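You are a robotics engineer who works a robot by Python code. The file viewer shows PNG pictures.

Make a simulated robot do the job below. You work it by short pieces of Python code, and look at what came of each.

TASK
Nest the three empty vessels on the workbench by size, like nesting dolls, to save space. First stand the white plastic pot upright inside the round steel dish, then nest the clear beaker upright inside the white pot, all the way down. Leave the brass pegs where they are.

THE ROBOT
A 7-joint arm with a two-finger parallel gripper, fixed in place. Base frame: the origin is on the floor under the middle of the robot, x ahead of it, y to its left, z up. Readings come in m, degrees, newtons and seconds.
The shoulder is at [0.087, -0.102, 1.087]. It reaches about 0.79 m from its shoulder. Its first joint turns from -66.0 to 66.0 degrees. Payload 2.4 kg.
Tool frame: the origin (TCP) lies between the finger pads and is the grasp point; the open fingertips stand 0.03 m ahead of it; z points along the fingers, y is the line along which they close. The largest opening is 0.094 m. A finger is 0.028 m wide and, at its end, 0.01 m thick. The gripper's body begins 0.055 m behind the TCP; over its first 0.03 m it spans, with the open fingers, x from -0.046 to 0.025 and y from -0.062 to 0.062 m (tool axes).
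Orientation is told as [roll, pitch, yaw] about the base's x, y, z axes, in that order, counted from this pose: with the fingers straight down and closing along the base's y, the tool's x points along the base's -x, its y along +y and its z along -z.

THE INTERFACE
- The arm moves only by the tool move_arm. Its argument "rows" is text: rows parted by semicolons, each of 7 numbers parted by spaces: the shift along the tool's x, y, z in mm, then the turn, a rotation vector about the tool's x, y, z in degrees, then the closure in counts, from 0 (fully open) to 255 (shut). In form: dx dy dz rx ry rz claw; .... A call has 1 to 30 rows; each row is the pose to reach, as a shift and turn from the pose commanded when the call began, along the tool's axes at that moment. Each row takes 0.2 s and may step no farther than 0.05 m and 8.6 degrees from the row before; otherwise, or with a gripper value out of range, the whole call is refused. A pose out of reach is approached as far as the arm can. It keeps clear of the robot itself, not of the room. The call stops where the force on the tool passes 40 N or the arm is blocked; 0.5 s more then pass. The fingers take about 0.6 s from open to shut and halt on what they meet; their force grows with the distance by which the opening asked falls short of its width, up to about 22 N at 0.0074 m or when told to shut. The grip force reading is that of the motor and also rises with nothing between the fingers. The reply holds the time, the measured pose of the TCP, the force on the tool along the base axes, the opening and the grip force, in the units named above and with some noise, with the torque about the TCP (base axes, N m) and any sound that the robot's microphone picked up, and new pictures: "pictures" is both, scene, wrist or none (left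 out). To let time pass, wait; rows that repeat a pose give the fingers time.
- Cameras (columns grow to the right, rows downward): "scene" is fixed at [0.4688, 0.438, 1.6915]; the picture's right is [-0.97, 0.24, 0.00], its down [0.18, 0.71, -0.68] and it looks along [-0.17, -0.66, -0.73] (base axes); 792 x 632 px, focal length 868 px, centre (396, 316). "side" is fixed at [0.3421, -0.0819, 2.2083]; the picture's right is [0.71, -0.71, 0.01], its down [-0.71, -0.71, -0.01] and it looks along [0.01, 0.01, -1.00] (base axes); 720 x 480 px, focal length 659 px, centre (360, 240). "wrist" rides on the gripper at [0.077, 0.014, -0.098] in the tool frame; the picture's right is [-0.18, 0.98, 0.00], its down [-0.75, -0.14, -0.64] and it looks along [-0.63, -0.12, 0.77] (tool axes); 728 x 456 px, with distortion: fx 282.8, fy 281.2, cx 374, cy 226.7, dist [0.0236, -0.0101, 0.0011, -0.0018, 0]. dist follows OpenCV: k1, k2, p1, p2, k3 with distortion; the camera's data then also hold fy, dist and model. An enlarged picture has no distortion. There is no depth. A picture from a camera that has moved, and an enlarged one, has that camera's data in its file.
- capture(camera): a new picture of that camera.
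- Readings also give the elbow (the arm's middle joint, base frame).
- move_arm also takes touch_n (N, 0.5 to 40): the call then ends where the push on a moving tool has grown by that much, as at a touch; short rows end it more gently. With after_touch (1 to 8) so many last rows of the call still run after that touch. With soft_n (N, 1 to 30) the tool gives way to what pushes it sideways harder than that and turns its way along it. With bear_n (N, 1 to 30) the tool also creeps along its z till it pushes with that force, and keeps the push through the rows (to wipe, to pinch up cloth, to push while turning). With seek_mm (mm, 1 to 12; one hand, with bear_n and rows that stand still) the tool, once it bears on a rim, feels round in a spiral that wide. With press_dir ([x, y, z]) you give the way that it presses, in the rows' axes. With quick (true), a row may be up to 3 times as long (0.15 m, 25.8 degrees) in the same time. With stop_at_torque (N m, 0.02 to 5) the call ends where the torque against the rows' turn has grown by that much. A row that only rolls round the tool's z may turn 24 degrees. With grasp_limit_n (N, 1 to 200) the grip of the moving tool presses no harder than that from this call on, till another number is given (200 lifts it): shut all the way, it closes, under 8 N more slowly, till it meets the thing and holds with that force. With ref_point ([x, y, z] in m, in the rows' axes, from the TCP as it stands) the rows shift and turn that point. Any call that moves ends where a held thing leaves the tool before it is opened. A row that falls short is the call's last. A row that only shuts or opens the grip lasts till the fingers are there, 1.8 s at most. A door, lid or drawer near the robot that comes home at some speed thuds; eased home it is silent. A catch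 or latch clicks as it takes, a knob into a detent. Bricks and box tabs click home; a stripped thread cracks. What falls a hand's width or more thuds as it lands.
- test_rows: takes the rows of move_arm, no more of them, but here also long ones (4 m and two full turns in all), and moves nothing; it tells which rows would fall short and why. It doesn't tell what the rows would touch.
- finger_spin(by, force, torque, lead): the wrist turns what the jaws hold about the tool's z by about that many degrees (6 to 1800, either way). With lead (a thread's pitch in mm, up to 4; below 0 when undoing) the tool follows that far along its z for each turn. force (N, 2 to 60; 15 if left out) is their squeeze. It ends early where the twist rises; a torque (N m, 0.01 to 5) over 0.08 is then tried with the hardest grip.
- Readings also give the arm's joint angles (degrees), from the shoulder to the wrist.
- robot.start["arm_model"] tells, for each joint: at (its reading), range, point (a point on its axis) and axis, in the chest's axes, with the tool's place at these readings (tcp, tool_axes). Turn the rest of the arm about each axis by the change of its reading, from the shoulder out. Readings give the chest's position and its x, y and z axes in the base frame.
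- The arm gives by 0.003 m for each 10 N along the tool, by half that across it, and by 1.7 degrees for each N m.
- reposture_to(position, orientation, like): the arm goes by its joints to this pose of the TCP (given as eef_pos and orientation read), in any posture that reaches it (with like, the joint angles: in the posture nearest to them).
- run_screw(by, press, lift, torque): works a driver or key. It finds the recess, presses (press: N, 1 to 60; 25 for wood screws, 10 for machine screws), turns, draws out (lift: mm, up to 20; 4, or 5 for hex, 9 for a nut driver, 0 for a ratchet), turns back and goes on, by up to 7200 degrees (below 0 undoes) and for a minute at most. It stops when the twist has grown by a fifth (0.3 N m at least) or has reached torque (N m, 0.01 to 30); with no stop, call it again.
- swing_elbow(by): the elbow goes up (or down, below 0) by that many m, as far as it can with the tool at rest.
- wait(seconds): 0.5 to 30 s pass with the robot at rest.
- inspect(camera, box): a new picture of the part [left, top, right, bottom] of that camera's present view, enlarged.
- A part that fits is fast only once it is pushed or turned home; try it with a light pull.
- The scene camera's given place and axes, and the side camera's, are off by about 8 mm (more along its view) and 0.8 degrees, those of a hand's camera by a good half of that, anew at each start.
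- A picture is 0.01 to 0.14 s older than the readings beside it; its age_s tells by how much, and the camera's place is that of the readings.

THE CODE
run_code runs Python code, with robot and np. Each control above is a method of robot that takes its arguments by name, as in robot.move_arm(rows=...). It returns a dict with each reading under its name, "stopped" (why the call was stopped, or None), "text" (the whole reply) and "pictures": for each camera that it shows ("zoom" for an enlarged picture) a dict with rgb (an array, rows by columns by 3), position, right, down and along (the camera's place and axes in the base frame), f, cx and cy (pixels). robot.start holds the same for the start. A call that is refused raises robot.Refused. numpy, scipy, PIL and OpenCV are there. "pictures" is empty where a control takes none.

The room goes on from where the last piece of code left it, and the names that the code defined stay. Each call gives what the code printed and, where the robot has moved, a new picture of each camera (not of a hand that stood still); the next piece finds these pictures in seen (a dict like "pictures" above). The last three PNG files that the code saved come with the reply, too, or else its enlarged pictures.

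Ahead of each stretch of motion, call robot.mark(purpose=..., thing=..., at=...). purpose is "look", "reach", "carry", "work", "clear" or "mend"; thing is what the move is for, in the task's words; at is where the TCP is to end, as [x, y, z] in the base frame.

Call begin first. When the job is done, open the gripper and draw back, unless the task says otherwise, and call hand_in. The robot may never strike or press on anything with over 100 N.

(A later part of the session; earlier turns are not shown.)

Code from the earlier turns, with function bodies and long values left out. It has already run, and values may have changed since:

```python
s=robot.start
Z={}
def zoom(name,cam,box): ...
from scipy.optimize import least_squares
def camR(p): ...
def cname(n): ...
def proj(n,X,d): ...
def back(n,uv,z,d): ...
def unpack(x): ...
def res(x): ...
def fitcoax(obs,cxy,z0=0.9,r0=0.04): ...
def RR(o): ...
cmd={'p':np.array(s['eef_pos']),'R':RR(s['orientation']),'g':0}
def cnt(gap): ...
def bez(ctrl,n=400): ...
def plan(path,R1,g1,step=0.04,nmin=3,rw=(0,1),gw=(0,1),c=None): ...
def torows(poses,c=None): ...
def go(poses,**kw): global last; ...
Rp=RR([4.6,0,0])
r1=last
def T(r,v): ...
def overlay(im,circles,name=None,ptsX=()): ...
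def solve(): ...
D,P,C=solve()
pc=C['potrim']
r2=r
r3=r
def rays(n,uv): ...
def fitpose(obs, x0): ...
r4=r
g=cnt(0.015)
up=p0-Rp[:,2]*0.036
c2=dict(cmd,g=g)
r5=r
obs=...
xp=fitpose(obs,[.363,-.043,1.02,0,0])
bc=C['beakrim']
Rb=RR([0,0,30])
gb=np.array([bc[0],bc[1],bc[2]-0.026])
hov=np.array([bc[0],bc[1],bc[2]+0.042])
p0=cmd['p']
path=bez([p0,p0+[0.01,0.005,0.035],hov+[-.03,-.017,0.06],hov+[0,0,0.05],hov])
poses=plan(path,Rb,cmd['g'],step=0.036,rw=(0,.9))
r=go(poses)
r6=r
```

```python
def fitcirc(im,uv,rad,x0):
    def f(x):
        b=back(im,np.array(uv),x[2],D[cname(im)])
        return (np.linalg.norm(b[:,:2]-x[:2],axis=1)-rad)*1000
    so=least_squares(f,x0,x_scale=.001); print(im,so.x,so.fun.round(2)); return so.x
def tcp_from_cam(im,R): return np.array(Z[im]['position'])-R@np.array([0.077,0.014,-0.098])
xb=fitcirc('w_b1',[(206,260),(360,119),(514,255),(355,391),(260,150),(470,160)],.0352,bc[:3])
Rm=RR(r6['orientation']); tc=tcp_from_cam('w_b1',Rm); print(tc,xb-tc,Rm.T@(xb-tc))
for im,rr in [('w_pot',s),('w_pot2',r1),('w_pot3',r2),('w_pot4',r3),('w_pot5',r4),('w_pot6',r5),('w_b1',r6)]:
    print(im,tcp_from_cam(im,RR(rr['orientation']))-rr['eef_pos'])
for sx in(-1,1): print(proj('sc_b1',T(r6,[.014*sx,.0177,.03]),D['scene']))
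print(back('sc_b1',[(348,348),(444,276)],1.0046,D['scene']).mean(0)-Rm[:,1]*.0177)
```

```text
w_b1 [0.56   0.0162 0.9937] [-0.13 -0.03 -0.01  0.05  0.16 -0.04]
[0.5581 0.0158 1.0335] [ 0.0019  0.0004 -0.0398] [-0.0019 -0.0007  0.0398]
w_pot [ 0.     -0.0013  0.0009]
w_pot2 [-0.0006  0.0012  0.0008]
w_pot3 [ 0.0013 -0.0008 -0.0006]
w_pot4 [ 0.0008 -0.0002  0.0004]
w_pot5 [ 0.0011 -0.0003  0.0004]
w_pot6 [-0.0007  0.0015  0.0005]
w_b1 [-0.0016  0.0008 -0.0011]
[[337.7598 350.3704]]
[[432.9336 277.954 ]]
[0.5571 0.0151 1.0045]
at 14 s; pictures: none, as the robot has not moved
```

```python
p0=cmd['p'].copy(); tgt=p0+[0.0016,0.0011,-0.065]
poses=plan(bez([p0,p0+[0.0016,0.0011,-0.02],tgt]),Rb,cmd['g'],step=0.018)
poses+=[(tgt,Rb,cnt(0.026)),(tgt,Rb,cnt(0.034)),(tgt,Rb,cnt(0.034))]
robot.mark(purpose='reach',thing='clear beaker',at=tgt.tolist())
r=go(poses); r7=r
zoom('w_b2','wrist',[170,90,570,340])
zoom('sc_b2','scene',[90,450,310,625])
```

```text
t: 20.8
eef_pos: [0.5606, 0.0161, 0.9703]
orientation: [-0.1, -0.1, 30.1]
wrist_force: [0.2, 0.1, -0.1]
mean force: [0.35, 0.11, 0.02]
ft_torque: [-0.02, 0.01, 0.02]
finger_gap: 0.028
grasp_force: 0.0
joint angles: [23.0, -32.1, 42.5, 86.3, -0.1, 51.1, -21.0]
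elbow: [0.3369, -0.0167, 1.3141]
joints allow a turn about the tool's z of: [200.0, -150.0]
chest position: [-0.0005, -0.0006, 1.1204]
chest axes: [[1.0, 0.0, 0.0], [0.0, 1.0, 0.0], [0.0, 0.0, 1.0]]
stopped: None
w_b2 {'position': array([ 0.4871, -0.0082,  1.0688]), 'right': array([-0.3336,  0.9427, -0.0012]), 'down': array([0.7208, 0.2558, 0.6442]), 'along': array([ 0.6077,  0.2141, -0.7648]), 'f': 512.2, 'cx': 369.6, 'cy': 248.0, 'age_s': 0.048} (453, 728, 3)
sc_b2 {'position': array([0.4688, 0.438 , 1.6915]), 'right': array([-0.9698,  0.2441,  0.    ]), 'down': array([ 0.1779,  0.7067, -0.6848]), 'along': array([-0.1672, -0.6641, -0.7287]), 'f': 3125.5, 'cx': 1101.6, 'cy': -481.4, 'age_s': 0.063} (632, 792, 3)
at 21 s; pictures: scene, wrist, side, w_b2.png, sc_b2.png
```

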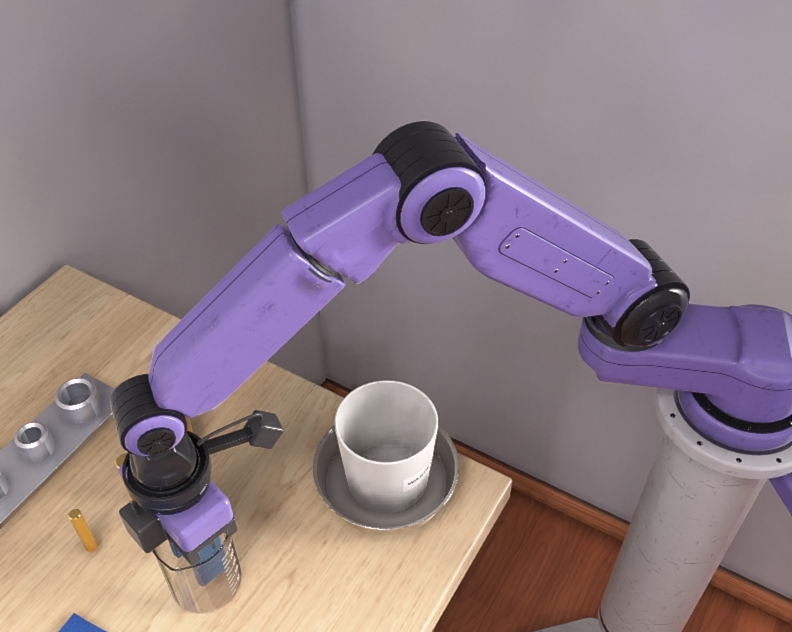

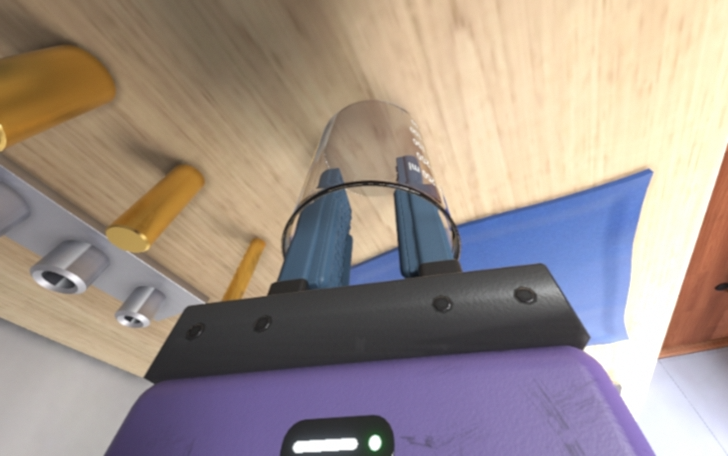

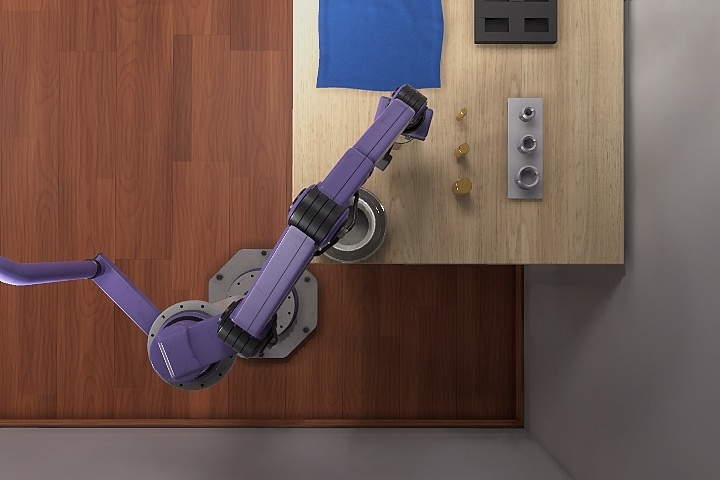

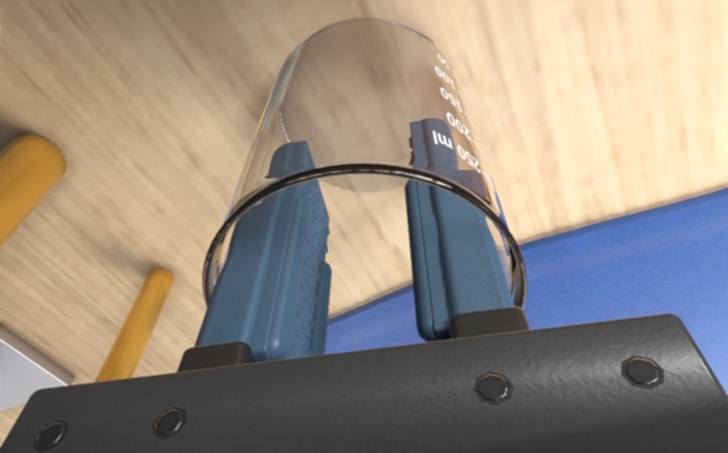

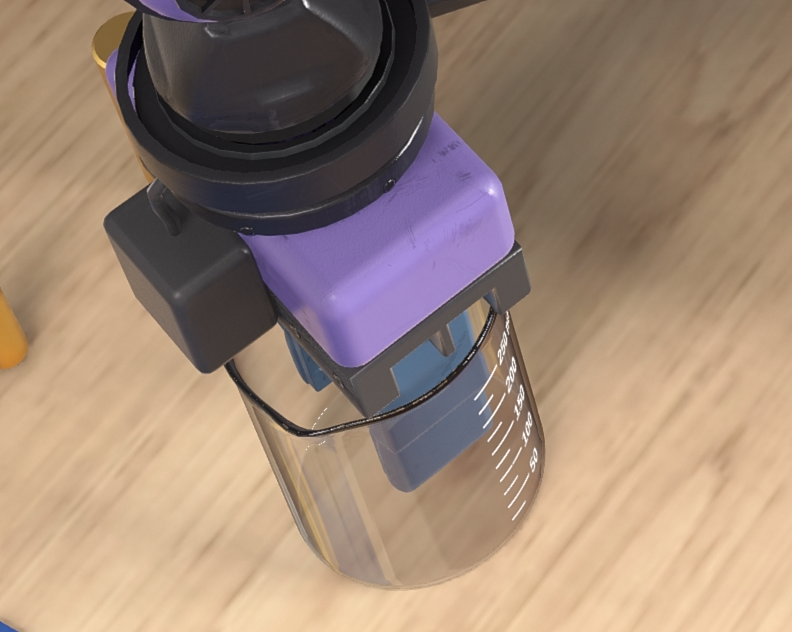

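```python
p0=cmd['p'].copy(); pg=p0.copy()
potc=np.array([0.3622,-0.0446])
robot.mark(purpose='carry',thing='clear beaker',at=[potc[0],potc[1],0.985])
poses=plan(bez([p0,p0+[0,0,0.02]]),Rb,cmd['g'],step=0.01)
r=go(poses); r8=r
zoom('w_b3','wrist',[170,90,570,340])
zoom('sc_b3','scene',[90,450,310,625])
def rimrow(im,cols=(340,390),rows=(120,220)):
    a=Z[im]['rgb'].astype(float).mean(2)[rows[0]:rows[1],cols[0]:cols[1]].mean(1)
    k=a.argmin(); w=np.clip(a[k]+40-a,0,None); w[:max(0,k-10)]=0; w[k+10:]=0
    return rows[0]+(w*np.arange(len(a))).sum()/w.sum()
print(rimrow('w_b2'),rimrow('w_b3'))
```

```text
t: 21.9
eef_pos: [0.5609, 0.0163, 0.9903]
orientation: [-0.1, -0.1, 30.1]
wrist_force: [-0.5, 0.4, -1.0]
ft_torque: [0.01, 0.02, 0.0]
finger_gap: 0.028
grasp_force: 0.0
joint angles: [22.7, -31.8, 40.2, 85.8, 0.0, 53.8, -21.0]
elbow: [0.3295, -0.0204, 1.3243]
joints allow a turn about the tool's z of: [200.0, -150.0]
chest position: [-0.0005, -0.0006, 1.1204]
chest axes: [[1.0, 0.0, 0.0], [0.0, 1.0, 0.0], [0.0, 0.0, 1.0]]
stopped: None
w_b3 {'position': array([ 0.486 , -0.0082,  1.0886]), 'right': array([-0.3332,  0.9428, -0.0015]), 'down': array([0.7213, 0.2559, 0.6436]), 'along': array([ 0.6071,  0.2133, -0.7654]), 'f': 512.2, 'cx': 369.6, 'cy': 248.0, 'age_s': 0.052} (453, 728, 3)
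sc_b3 {'position': array([0.4688, 0.438 , 1.6915]), 'right': array([-0.9698,  0.2441,  0.    ]), 'down': array([ 0.1779,  0.7067, -0.6848]), 'along': array([-0.1672, -0.6641, -0.7287]), 'f': 3125.5, 'cx': 1101.6, 'cy': -481.4, 'age_s': 0.1} (632, 792, 3)
167.1903432984173 167.27833032525632
at 22 s; pictures: scene, wrist, side, w_b3.png, sc_b3.png
```

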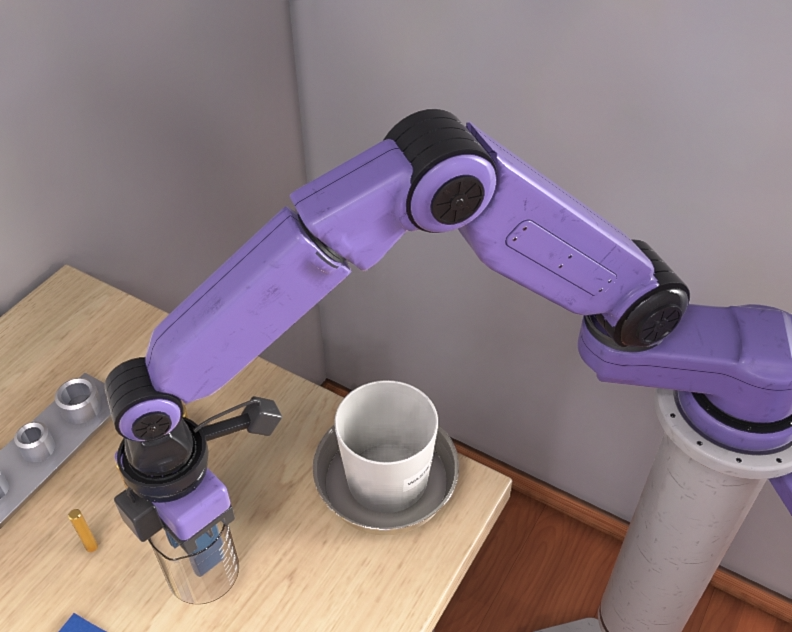

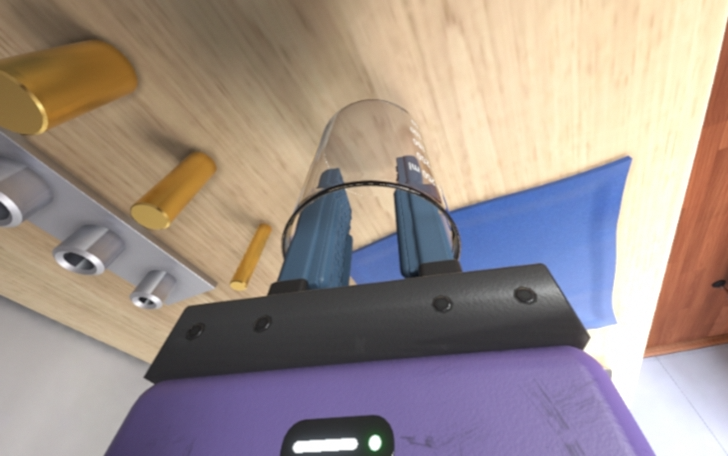

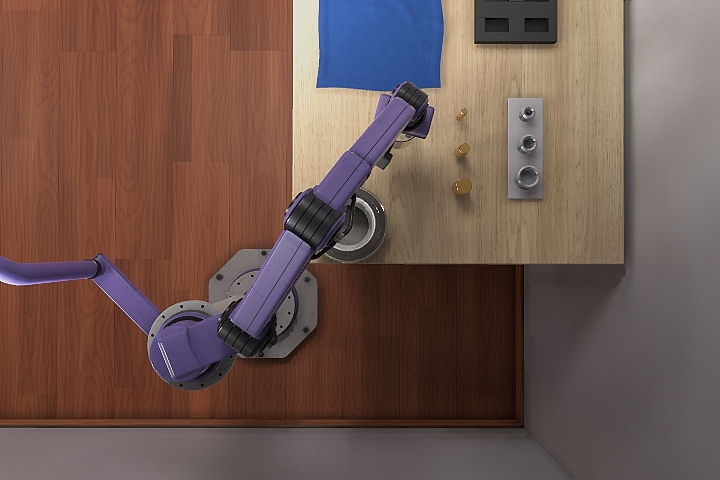

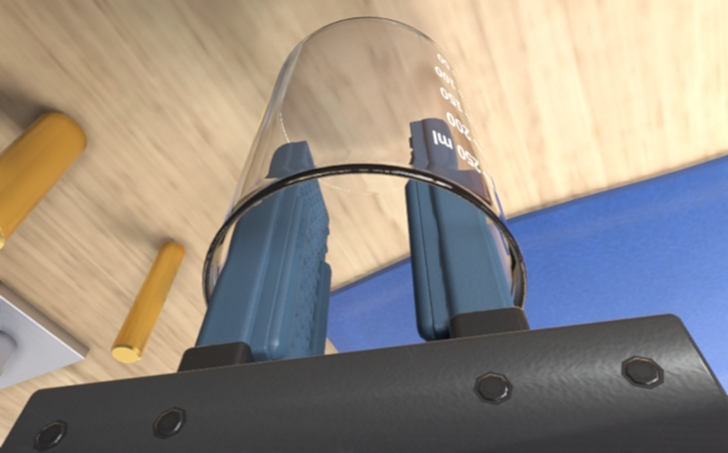

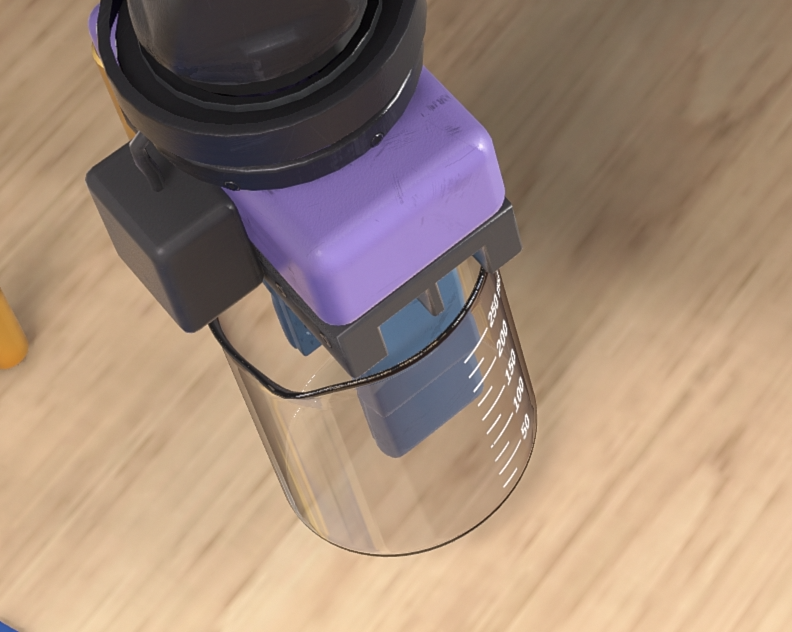

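```python
p0=cmd['p'].copy(); hb=0.0703
hov=np.r_[potc+[0,0.0007],1.013+0.008+hb]
path=bez([p0,p0+[0,0,0.10],p0+[-.03,-.01,0.16],hov+[.03,.01,0.06],hov+[0,0,0.055],hov])
d=np.linalg.norm(path[:,:2]-potc,axis=1); m=(d<0.095)&(d>0.008)
print('min bottom z over rim',path[m,2].min()-hb,path[:,2].max()-hb)
assert path[m,2].min()-hb>1.03
poses=plan(path,Rb,cmd['g'],step=0.03); print(len(poses))
print(robot.test_rows(rows=torows(poses))['text'])
robot.mark(purpose='carry',thing='clear beaker',at=[potc[0],potc[1],0.985])
r=go(poses); r9=r; print(cmd['p'])
zoom('w_b4','wrist',[170,90,570,340]); print(rimrow('w_b4'))
zoom('w_b4z','wrist',[270,50,480,180])
zoom('sc_b4','scene',[250,300,530,540])
zoom('sd_b4','side',[280,178,418,270])
```

```text
min bottom z over rim 1.05080293111063 1.068904343146888
17
every row is in reach
t: 25.6
eef_pos: [0.3628, -0.0429, 1.0903]
orientation: [-0.1, -0.1, 30.1]
wrist_force: [0.7, -0.1, -1.5]
ft_torque: [-0.01, -0.01, -0.02]
finger_gap: 0.028
grasp_force: 0.0
joint angles: [34.4, -41.6, -2.5, 125.3, 0.0, 57.1, -22.8]
elbow: [0.1265, -0.0756, 1.4138]
joints allow a turn about the tool's z of: [210.0, -150.0]
chest position: [-0.0005, -0.0006, 1.1204]
chest axes: [[1.0, 0.0, 0.0], [0.0, 1.0, 0.0], [0.0, 0.0, 1.0]]
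stopped: None
[ 0.3622 -0.0439  1.0913]
w_b4 {'position': array([ 0.2889, -0.0707,  1.1881]), 'right': array([-0.3343,  0.9425, -0.0008]), 'down': array([0.7219, 0.2566, 0.6427]), 'along': array([ 0.6059,  0.2142, -0.7661]), 'f': 512.2, 'cx': 369.6, 'cy': 248.0, 'age_s': 0.034} (453, 728, 3)
168.16110646538445
w_b4z {'position': array([ 0.2889, -0.0707,  1.1881]), 'right': array([-0.3343,  0.9425, -0.0008]), 'down': array([0.7219, 0.2566, 0.6427]), 'along': array([ 0.6059,  0.2142, -0.7661]), 'f': 983.6, 'cx': 359.7, 'cy': 615.3, 'age_s': 0.034} (453, 728, 3)
sc_b4 {'position': array([0.4688, 0.438 , 1.6915]), 'right': array([-0.9698,  0.2441,  0.    ]), 'down': array([ 0.1779,  0.7067, -0.6848]), 'along': array([-0.1672, -0.6641, -0.7287]), 'f': 2286.3, 'cx': 411.8, 'cy': 42.1, 'age_s': 0.082} (632, 792, 3)
sd_b4 {'position': array([ 0.3421, -0.0819,  2.2083]), 'right': array([ 0.7071, -0.7071,  0.0061]), 'down': array([-0.707 , -0.7071, -0.0141]), 'along': array([ 0.0143,  0.0057, -0.9999]), 'f': 3440.3, 'cx': 417.4, 'cy': 323.5, 'age_s': 0.115} (480, 720, 3)
at 26 s; pictures: scene, wrist, side, w_b4z.png, sc_b4.png, sd_b4.png
```

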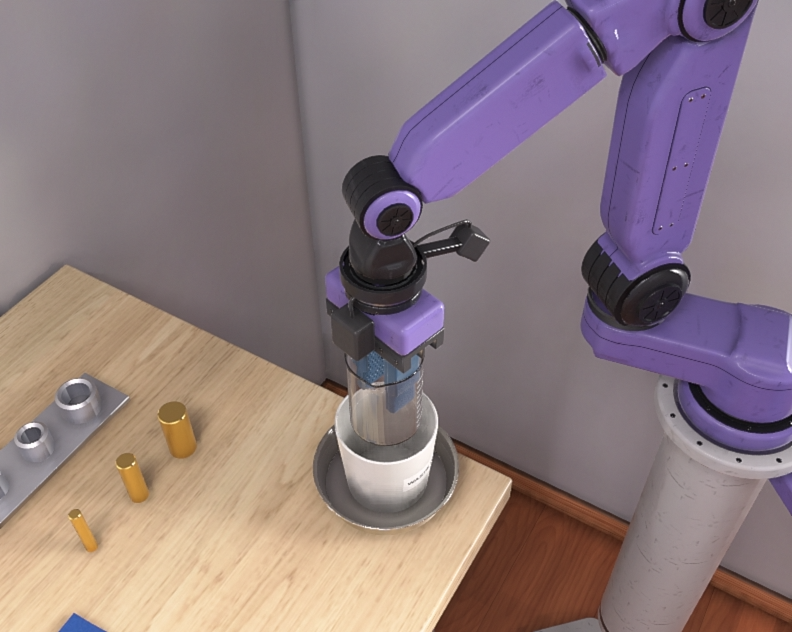

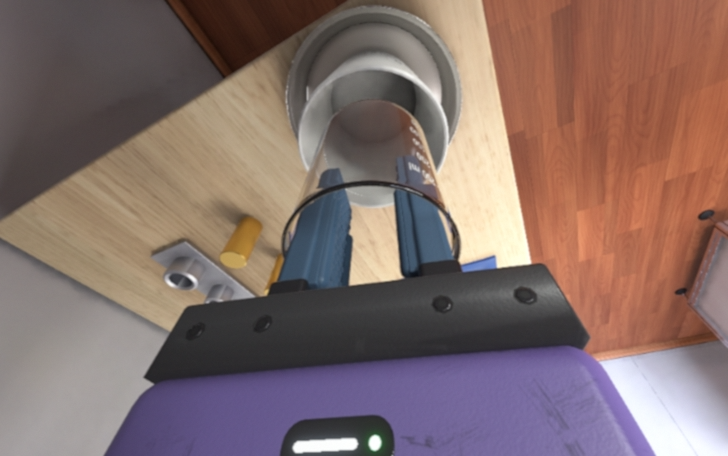

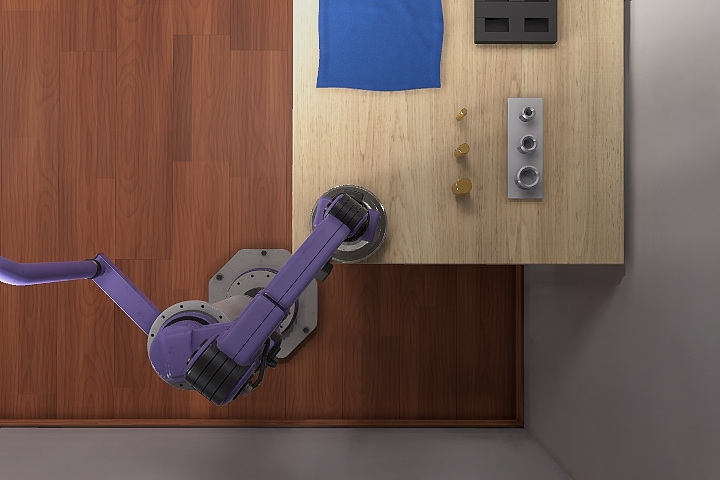

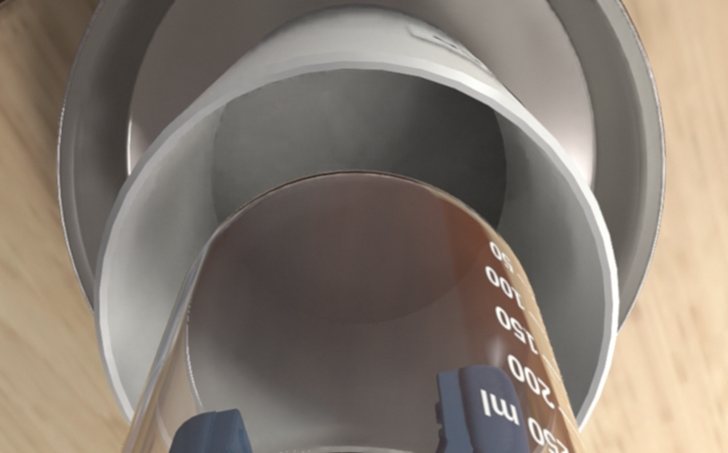

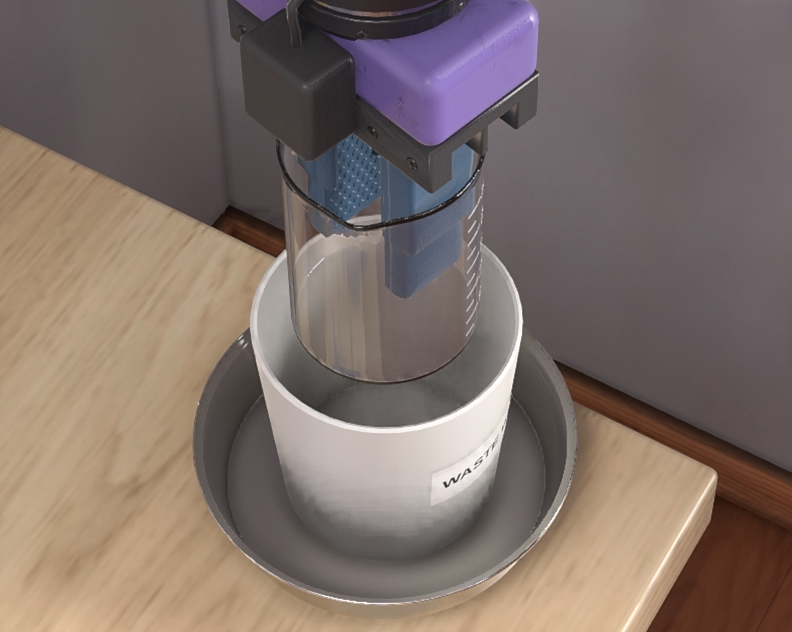

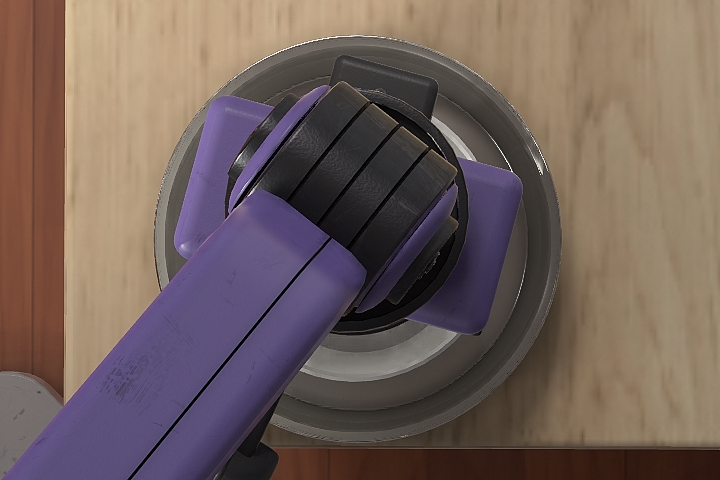

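```python
def fitmulti(obs,rad,x0):
    def f(x):
        r=[]
        for im,uv in obs.items():
            b=back(im,np.array(uv),x[2],D[cname(im)])
            r+=list((np.linalg.norm(b[:,:2]-x[:2],axis=1)-rad)*1000)
        return np.array(r)
    so=least_squares(f,x0,x_scale=.001); print(so.x,so.fun.round(2)); return so.x
a=fitmulti({'w_b4z':[(99,315),(612,300),(358,69),(230,102),(500,111)],'sc_b4':[(257,322),(517,318),(387,427)]},.0473,[.362,-.045,1.013])
b=fitmulti({'w_b4z':[(355,170),(250,202),(460,200)],'sc_b4':[(387,383),(320,360),(450,361)]},.0345,[.362,-.045,1.02])
print('pot - beaker bottom',a-b)
overlay('w_b4z',[[*a,.0473],[*b,.0345]]); overlay('sc_b4',[[*a,.0473],[*b,.0345],[b[0],b[1],b[2]+.0925,.0352]])
```

```text
[ 0.3623 -0.0448  1.0149] [ 1.53  0.4  -0.26 -0.17 -0.25 -0.4   0.55  0.79]
[ 0.3625 -0.0443  1.0234] [-0.01  0.15 -0.47  0.46 -0.54  0.05]
pot - beaker bottom [-0.0002 -0.0005 -0.0085]
at 26 s; pictures: ov_w_b4z.png, ov_sc_b4.png
```

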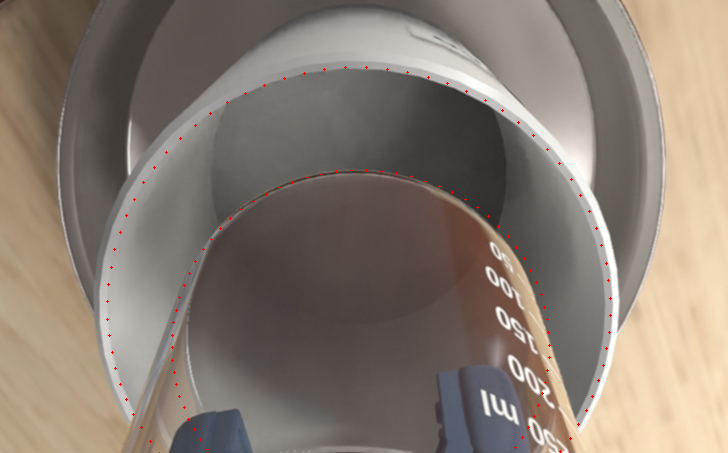

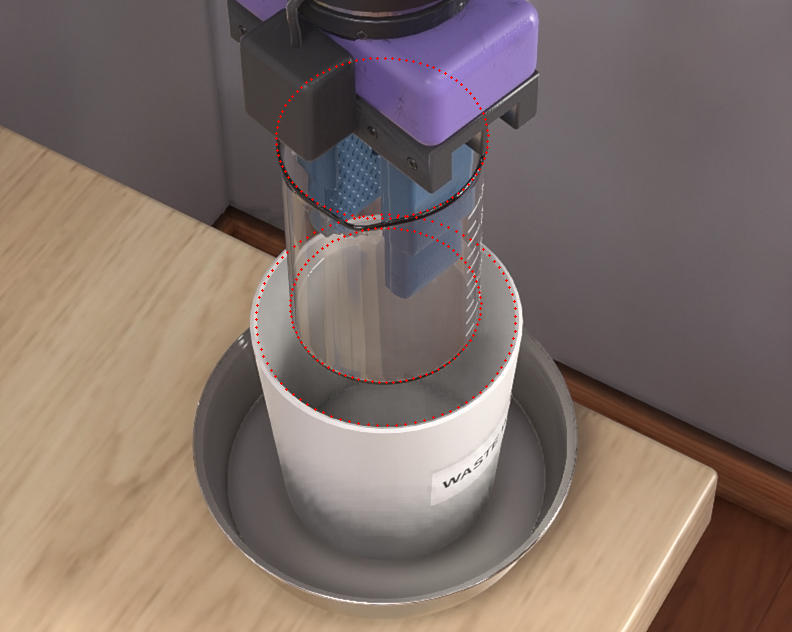

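```python
p0=cmd['p'].copy(); p1=p0+[-0.0002,-0.0005,-0.091]
robot.mark(purpose='carry',thing='clear beaker',at=[p1[0],p1[1],0.986])
r=go(plan(bez([p0,p1]),Rb,cmd['g'],step=0.018))
assert r['stopped'] is None and r['wrist_force'][2]<1.5
dz=np.cumsum([3,3,3,2.5,2,1.5,1.5,1.5,1.5,1.5,1.5,1.5])/1000
r=go([(p1-[0,0,d],Rb,cmd['g']) for d in dz],touch_n=3); r10=r
if r['stopped']: cmd.update(p=np.array([p1[0],p1[1],r['eef_pos'][2]]),R=Rb)
zoom('w_b5','wrist',[170,90,570,340]); print(rimrow('w_b5'))
zoom('sc_b5','scene',[270,350,500,545])
```

```text
t: 27.5
eef_pos: [0.3605, -0.0446, 0.9996]
orientation: [-0.1, -0.1, 30.1]
wrist_force: [-0.4, 0.6, -0.6]
ft_torque: [-0.01, -0.04, -0.02]
finger_gap: 0.0285
grasp_force: 0.0
joint angles: [34.3, -41.3, 9.8, 135.2, 0.0, 34.8, -23.0]
elbow: [0.1858, -0.0655, 1.4034]
joints allow a turn about the tool's z of: [210.0, -150.0]
chest position: [-0.0005, -0.0006, 1.1204]
chest axes: [[1.0, 0.0, 0.0], [0.0, 1.0, 0.0], [0.0, 0.0, 1.0]]
stopped: None
t: 29.1
eef_pos: [0.3609, -0.0453, 0.9905]
orientation: [-0.1, -0.1, 30.1]
wrist_force: [0.4, 0.3, 0.9]
ft_torque: [0.01, 0.0, 0.04]
finger_gap: 0.0285
grasp_force: 0.0
joint angles: [34.2, -41.2, 11.7, 135.9, -0.1, 32.3, -23.0]
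elbow: [0.1971, -0.0662, 1.4005]
joints allow a turn about the tool's z of: [210.0, -150.0]
chest position: [-0.0005, -0.0006, 1.1204]
chest axes: [[1.0, 0.0, 0.0], [0.0, 1.0, 0.0], [0.0, 0.0, 1.0]]
stopped in row 5: the force on the tool changed by as much as was asked; the commanded pose now lies on the row's line, as far along as the tool got
stopped: stopped in row 5: the force on the tool changed by as much as was asked; the commanded pose now lies on the row's line, as far along as the tool got
w_b5 {'position': array([ 0.2871, -0.0703,  1.0872]), 'right': array([-0.3336,  0.9427, -0.0021]), 'down': array([0.7203, 0.2564, 0.6445]), 'along': array([ 0.6082,  0.2135, -0.7646]), 'f': 512.2, 'cx': 369.6, 'cy': 248.0, 'age_s': 0.041} (453, 728, 3)
166.3205877238741
sc_b5 {'position': array([0.4688, 0.438 , 1.6915]), 'right': array([-0.9698,  0.2441,  0.    ]), 'down': array([ 0.1779,  0.7067, -0.6848]), 'along': array([-0.1672, -0.6641, -0.7287]), 'f': 2813.9, 'cx': 431.7, 'cy': -110.2, 'age_s': 0.089} (632, 792, 3)
at 29 s; pictures: scene, wrist, side, w_b5.png, sc_b5.png
```

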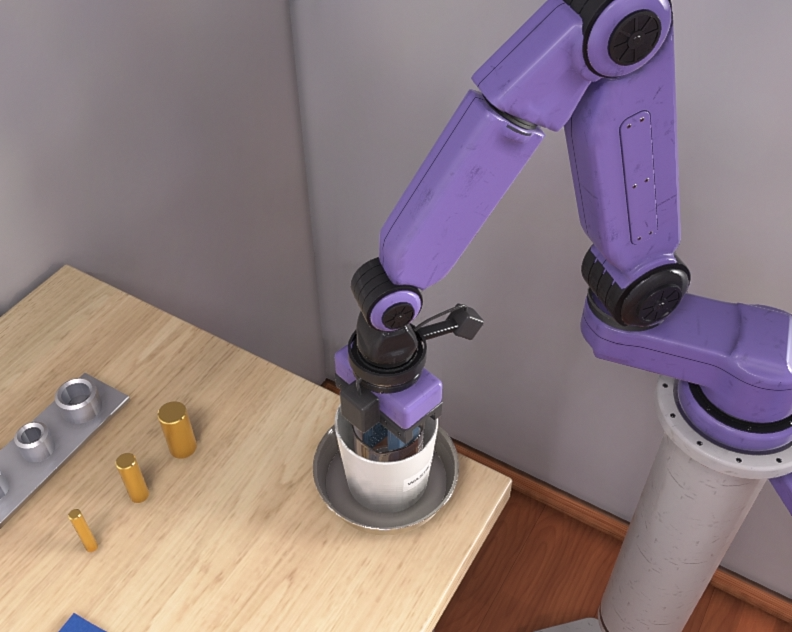

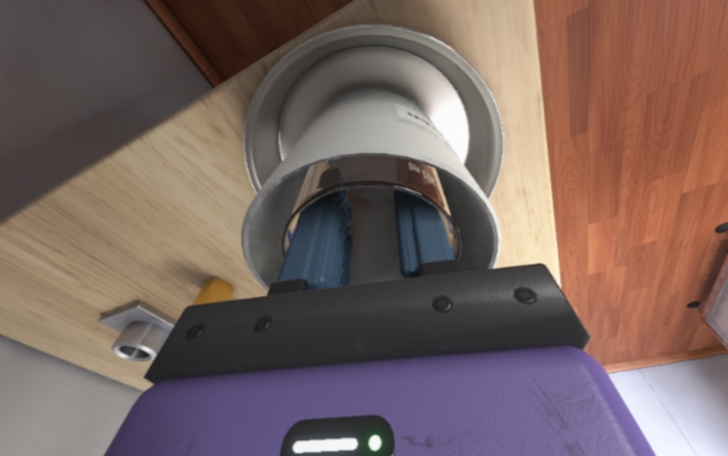

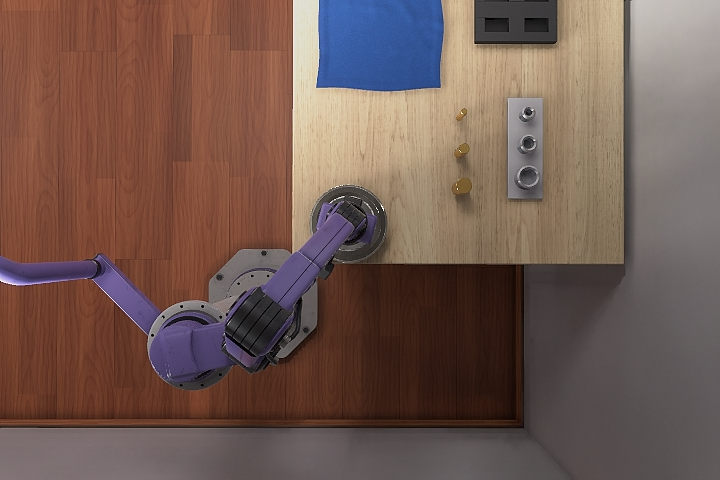

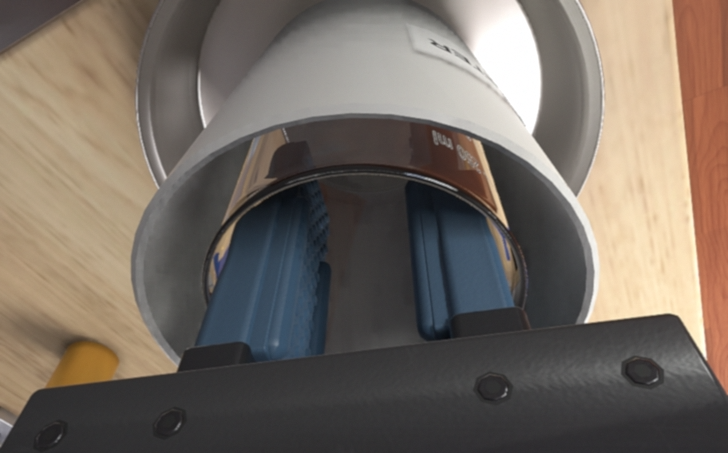

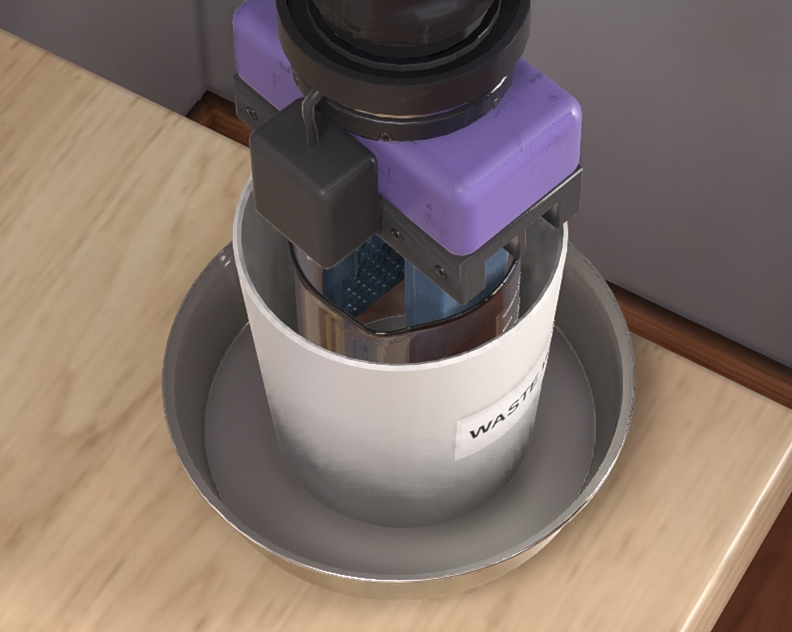

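```python
print('floor, pot on bench (rim z %.4f)'%pc[2])
fitcoax({'sd_pot':[(443,245),(325,125),(325,365)],'w_pot':[(315,224)],'sc_pot':[(400,328)],'w_pot2':[(391,110),(290,222)],'w_tips2':[(555,50)]},pc[:2])
print('floor, pot in dish (rim z %.4f)'%xp[2])
fitcoax({'sd_pot6':[(252.5,245),(358,141.5)],'w_pot6':[(396,145),(290,259)],'sc_pot6':[(410,305)],'w_b4z':[(212,165),(507,165),(358,324)]},xp[:2])
print('rims now')
a=fitmulti({'w_b5':[(360,114),(145,265),(590,265),(220,152),(520,160)],'sc_b5':[(241,238),(561,232),(400,363.5)]},.0473,[.362,-.045,1.013])
b=fitmulti({'w_b5':[(362,164),(202,272),(527,268),(260,192),(470,192)],'sc_b5':[(293,268),(521,255),(480,304)]},.0352,[.362,-.045,1.013])
print(b-a)
```

```text
floor, pot on bench (rim z 0.9997)
[0.903  0.0393] [-0.23 -0.28  0.25 -0.07 -0.1   0.12 -0.02  0.33]
floor, pot in dish (rim z 1.0144)
[0.9186 0.0389] [ 0.11 -0.48  0.9   0.    0.45  0.72 -0.27 -1.43]
rims now
[ 0.3626 -0.0438  1.015 ] [-0.01 -0.55 -0.55 -0.   -0.51 -0.37  0.44 -0.19]
[ 0.361  -0.0448  1.0132] [ 0.11 -0.15 -0.37 -0.18 -0.05  0.14  0.63 -0.31]
[-0.0015 -0.001  -0.0018]
at 29 s; pictures: none, as the robot has not moved
```

```python
p0=cmd['p'].copy(); g=cnt(0.014)
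pa=p0+[0,0,0.075]; pe=np.array([0.345,-0.15,1.17])
path=np.vstack([bez([p0,pa],100)[:-1],bez([pa,pa+[0,0,0.08],pe],200)])
c2=dict(cmd,g=g)
mv=plan(path,Rb,0,step=0.028,gw=(0.42,0.95),c=c2)
for p,_,gg in mv: print(p,round(gg))
robot.mark(purpose='clear',thing='clear beaker',at=pe.tolist())
r=go([(p0,Rb,g)])
assert r['finger_gap']<0.018
r=go(mv); r11=r
zoom('sc_f','scene',[270,350,500,545])
zoom('sd_f','side',[280,178,418,270])
zoom('sd_pegs_f','side',[410,88,590,208])
```

```text
[ 0.362  -0.0444  0.9945] 217
[ 0.362  -0.0444  1.0057] 217
[ 0.362  -0.0444  1.0227] 217
[ 0.362  -0.0444  1.0443] 217
[ 0.362  -0.0445  1.0692] 217
[ 0.3613 -0.0487  1.0955] 208
[ 0.3594 -0.0608  1.12  ] 161
[ 0.3564 -0.0792  1.1391] 115
[ 0.3531 -0.0999  1.1523] 72
[ 0.3499 -0.1195  1.161 ] 35
[ 0.3473 -0.1355  1.1662] 6
[ 0.3456 -0.1461  1.1691] 0
[ 0.345 -0.15   1.17 ] 0
t: 30.0
eef_pos: [0.3609, -0.0453, 0.9905]
orientation: [-0.1, -0.1, 30.1]
wrist_force: [-0.5, -0.1, 0.5]
mean force: [-0.13, 0.21, 0.11]
ft_torque: [0.01, -0.03, 0.02]
finger_gap: 0.0139
grasp_force: 0.1
joint angles: [34.2, -41.2, 11.7, 135.9, -0.1, 32.3, -23.0]
elbow: [0.1971, -0.0662, 1.4005]
joints allow a turn about the tool's z of: [210.0, -150.0]
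chest position: [-0.0005, -0.0006, 1.1204]
chest axes: [[1.0, 0.0, 0.0], [0.0, 1.0, 0.0], [0.0, 0.0, 1.0]]
stopped: None
t: 33.1
eef_pos: [0.3435, -0.1499, 1.1687]
orientation: [0.2, -0.3, 30.2]
wrist_force: [0.1, -0.4, 0.4]
ft_torque: [0.01, -0.01, 0.0]
finger_gap: 0.094
grasp_force: 0.0
joint angles: [45.8, -33.8, -7.4, 112.5, 0.2, 74.7, -42.3]
elbow: [0.0854, -0.091, 1.4126]
joints allow a turn about the tool's z of: [230.0, -130.0]
chest position: [-0.0005, -0.0006, 1.1204]
chest axes: [[1.0, 0.0, 0.0], [0.0, 1.0, 0.0], [0.0, 0.0, 1.0]]
stopped: None
sc_f {'position': array([0.4688, 0.438 , 1.6915]), 'right': array([-0.9698,  0.2441,  0.    ]), 'down': array([ 0.1779,  0.7067, -0.6848]), 'along': array([-0.1672, -0.6641, -0.7287]), 'f': 2813.9, 'cx': 431.7, 'cy': -110.2, 'age_s': 0.095} (632, 792, 3)
sd_f {'position': array([ 0.3421, -0.0819,  2.2083]), 'right': array([ 0.7071, -0.7071,  0.0061]), 'down': array([-0.707 , -0.7071, -0.0141]), 'along': array([ 0.0143,  0.0057, -0.9999]), 'f': 3440.3, 'cx': 417.4, 'cy': 323.5, 'age_s': 0.062} (480, 720, 3)
sd_pegs_f {'position': array([ 0.3421, -0.0819,  2.2083]), 'right': array([ 0.7071, -0.7071,  0.0061]), 'down': array([-0.707 , -0.7071, -0.0141]), 'along': array([ 0.0143,  0.0057, -0.9999]), 'f': 2637.6, 'cx': -200.0, 'cy': 608.0, 'age_s': 0.062} (480, 720, 3)
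at 33 s; pictures: scene, wrist, side, sc_f.png, sd_f.png, sd_pegs_f.png
```

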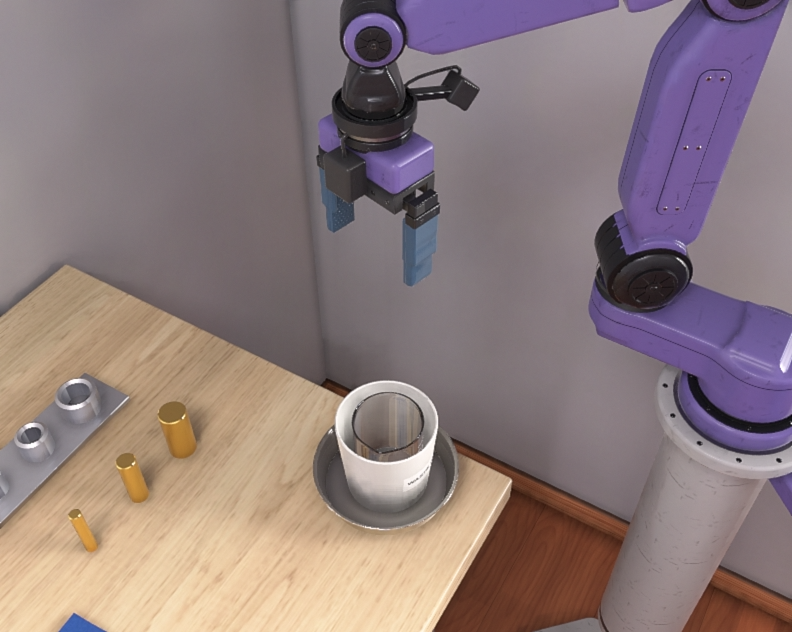

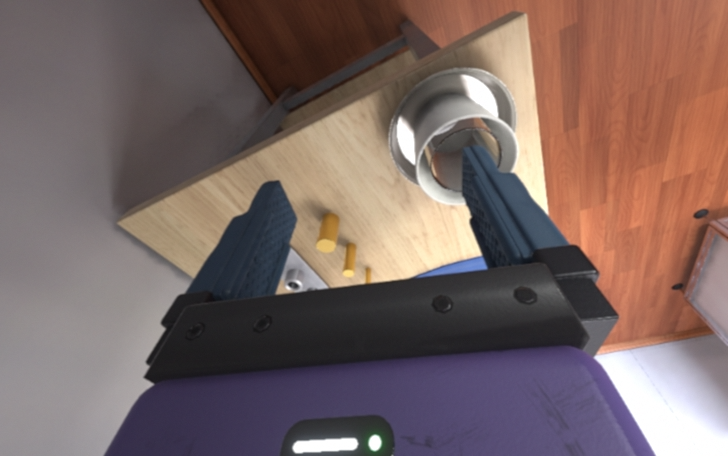

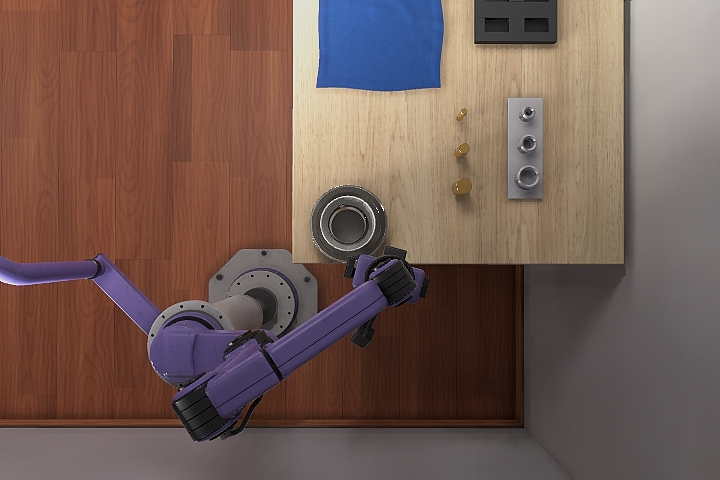

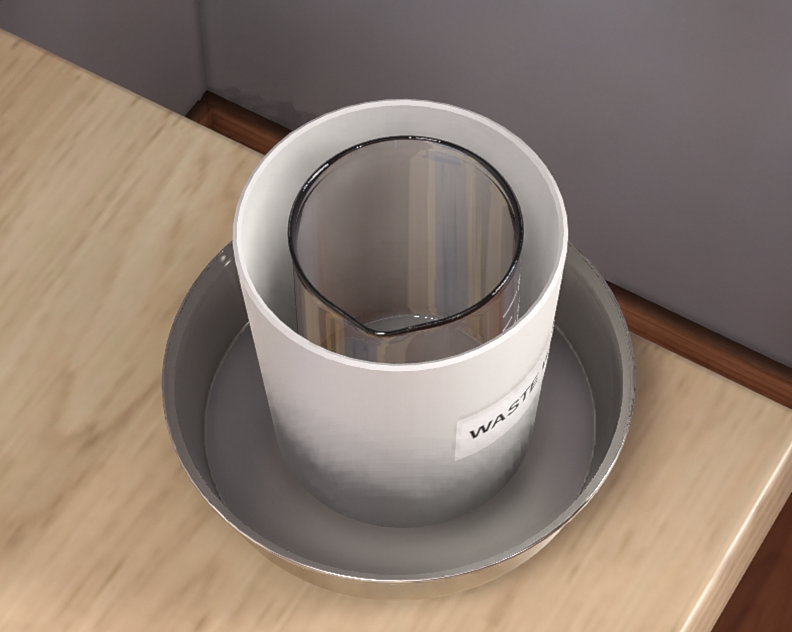

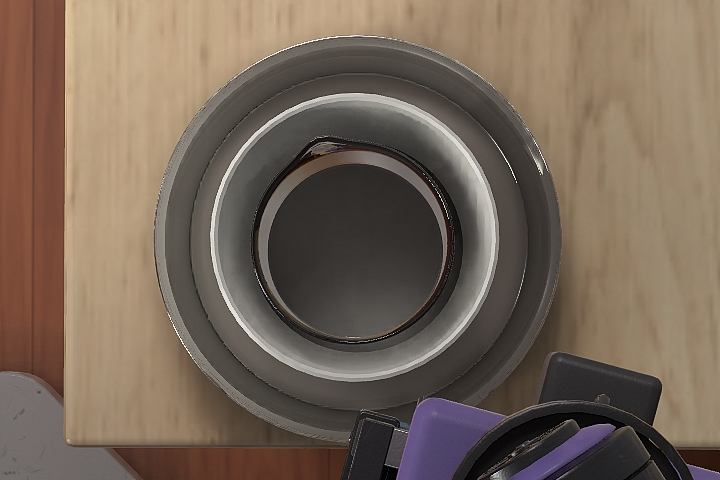

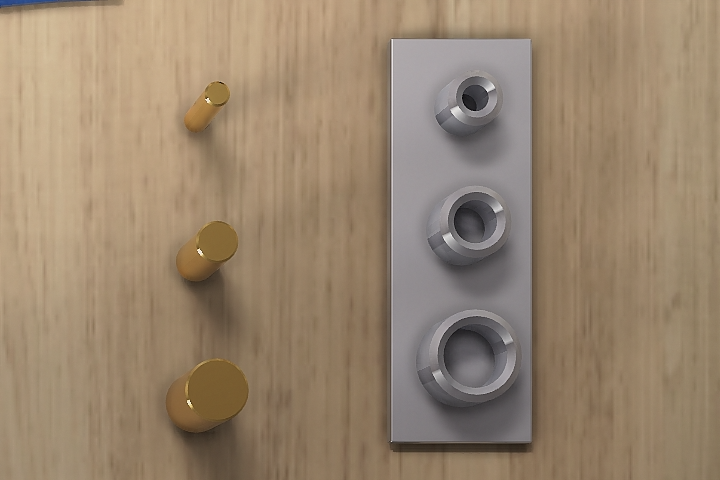

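Request:
hand_in()

```text
Handed in.
```

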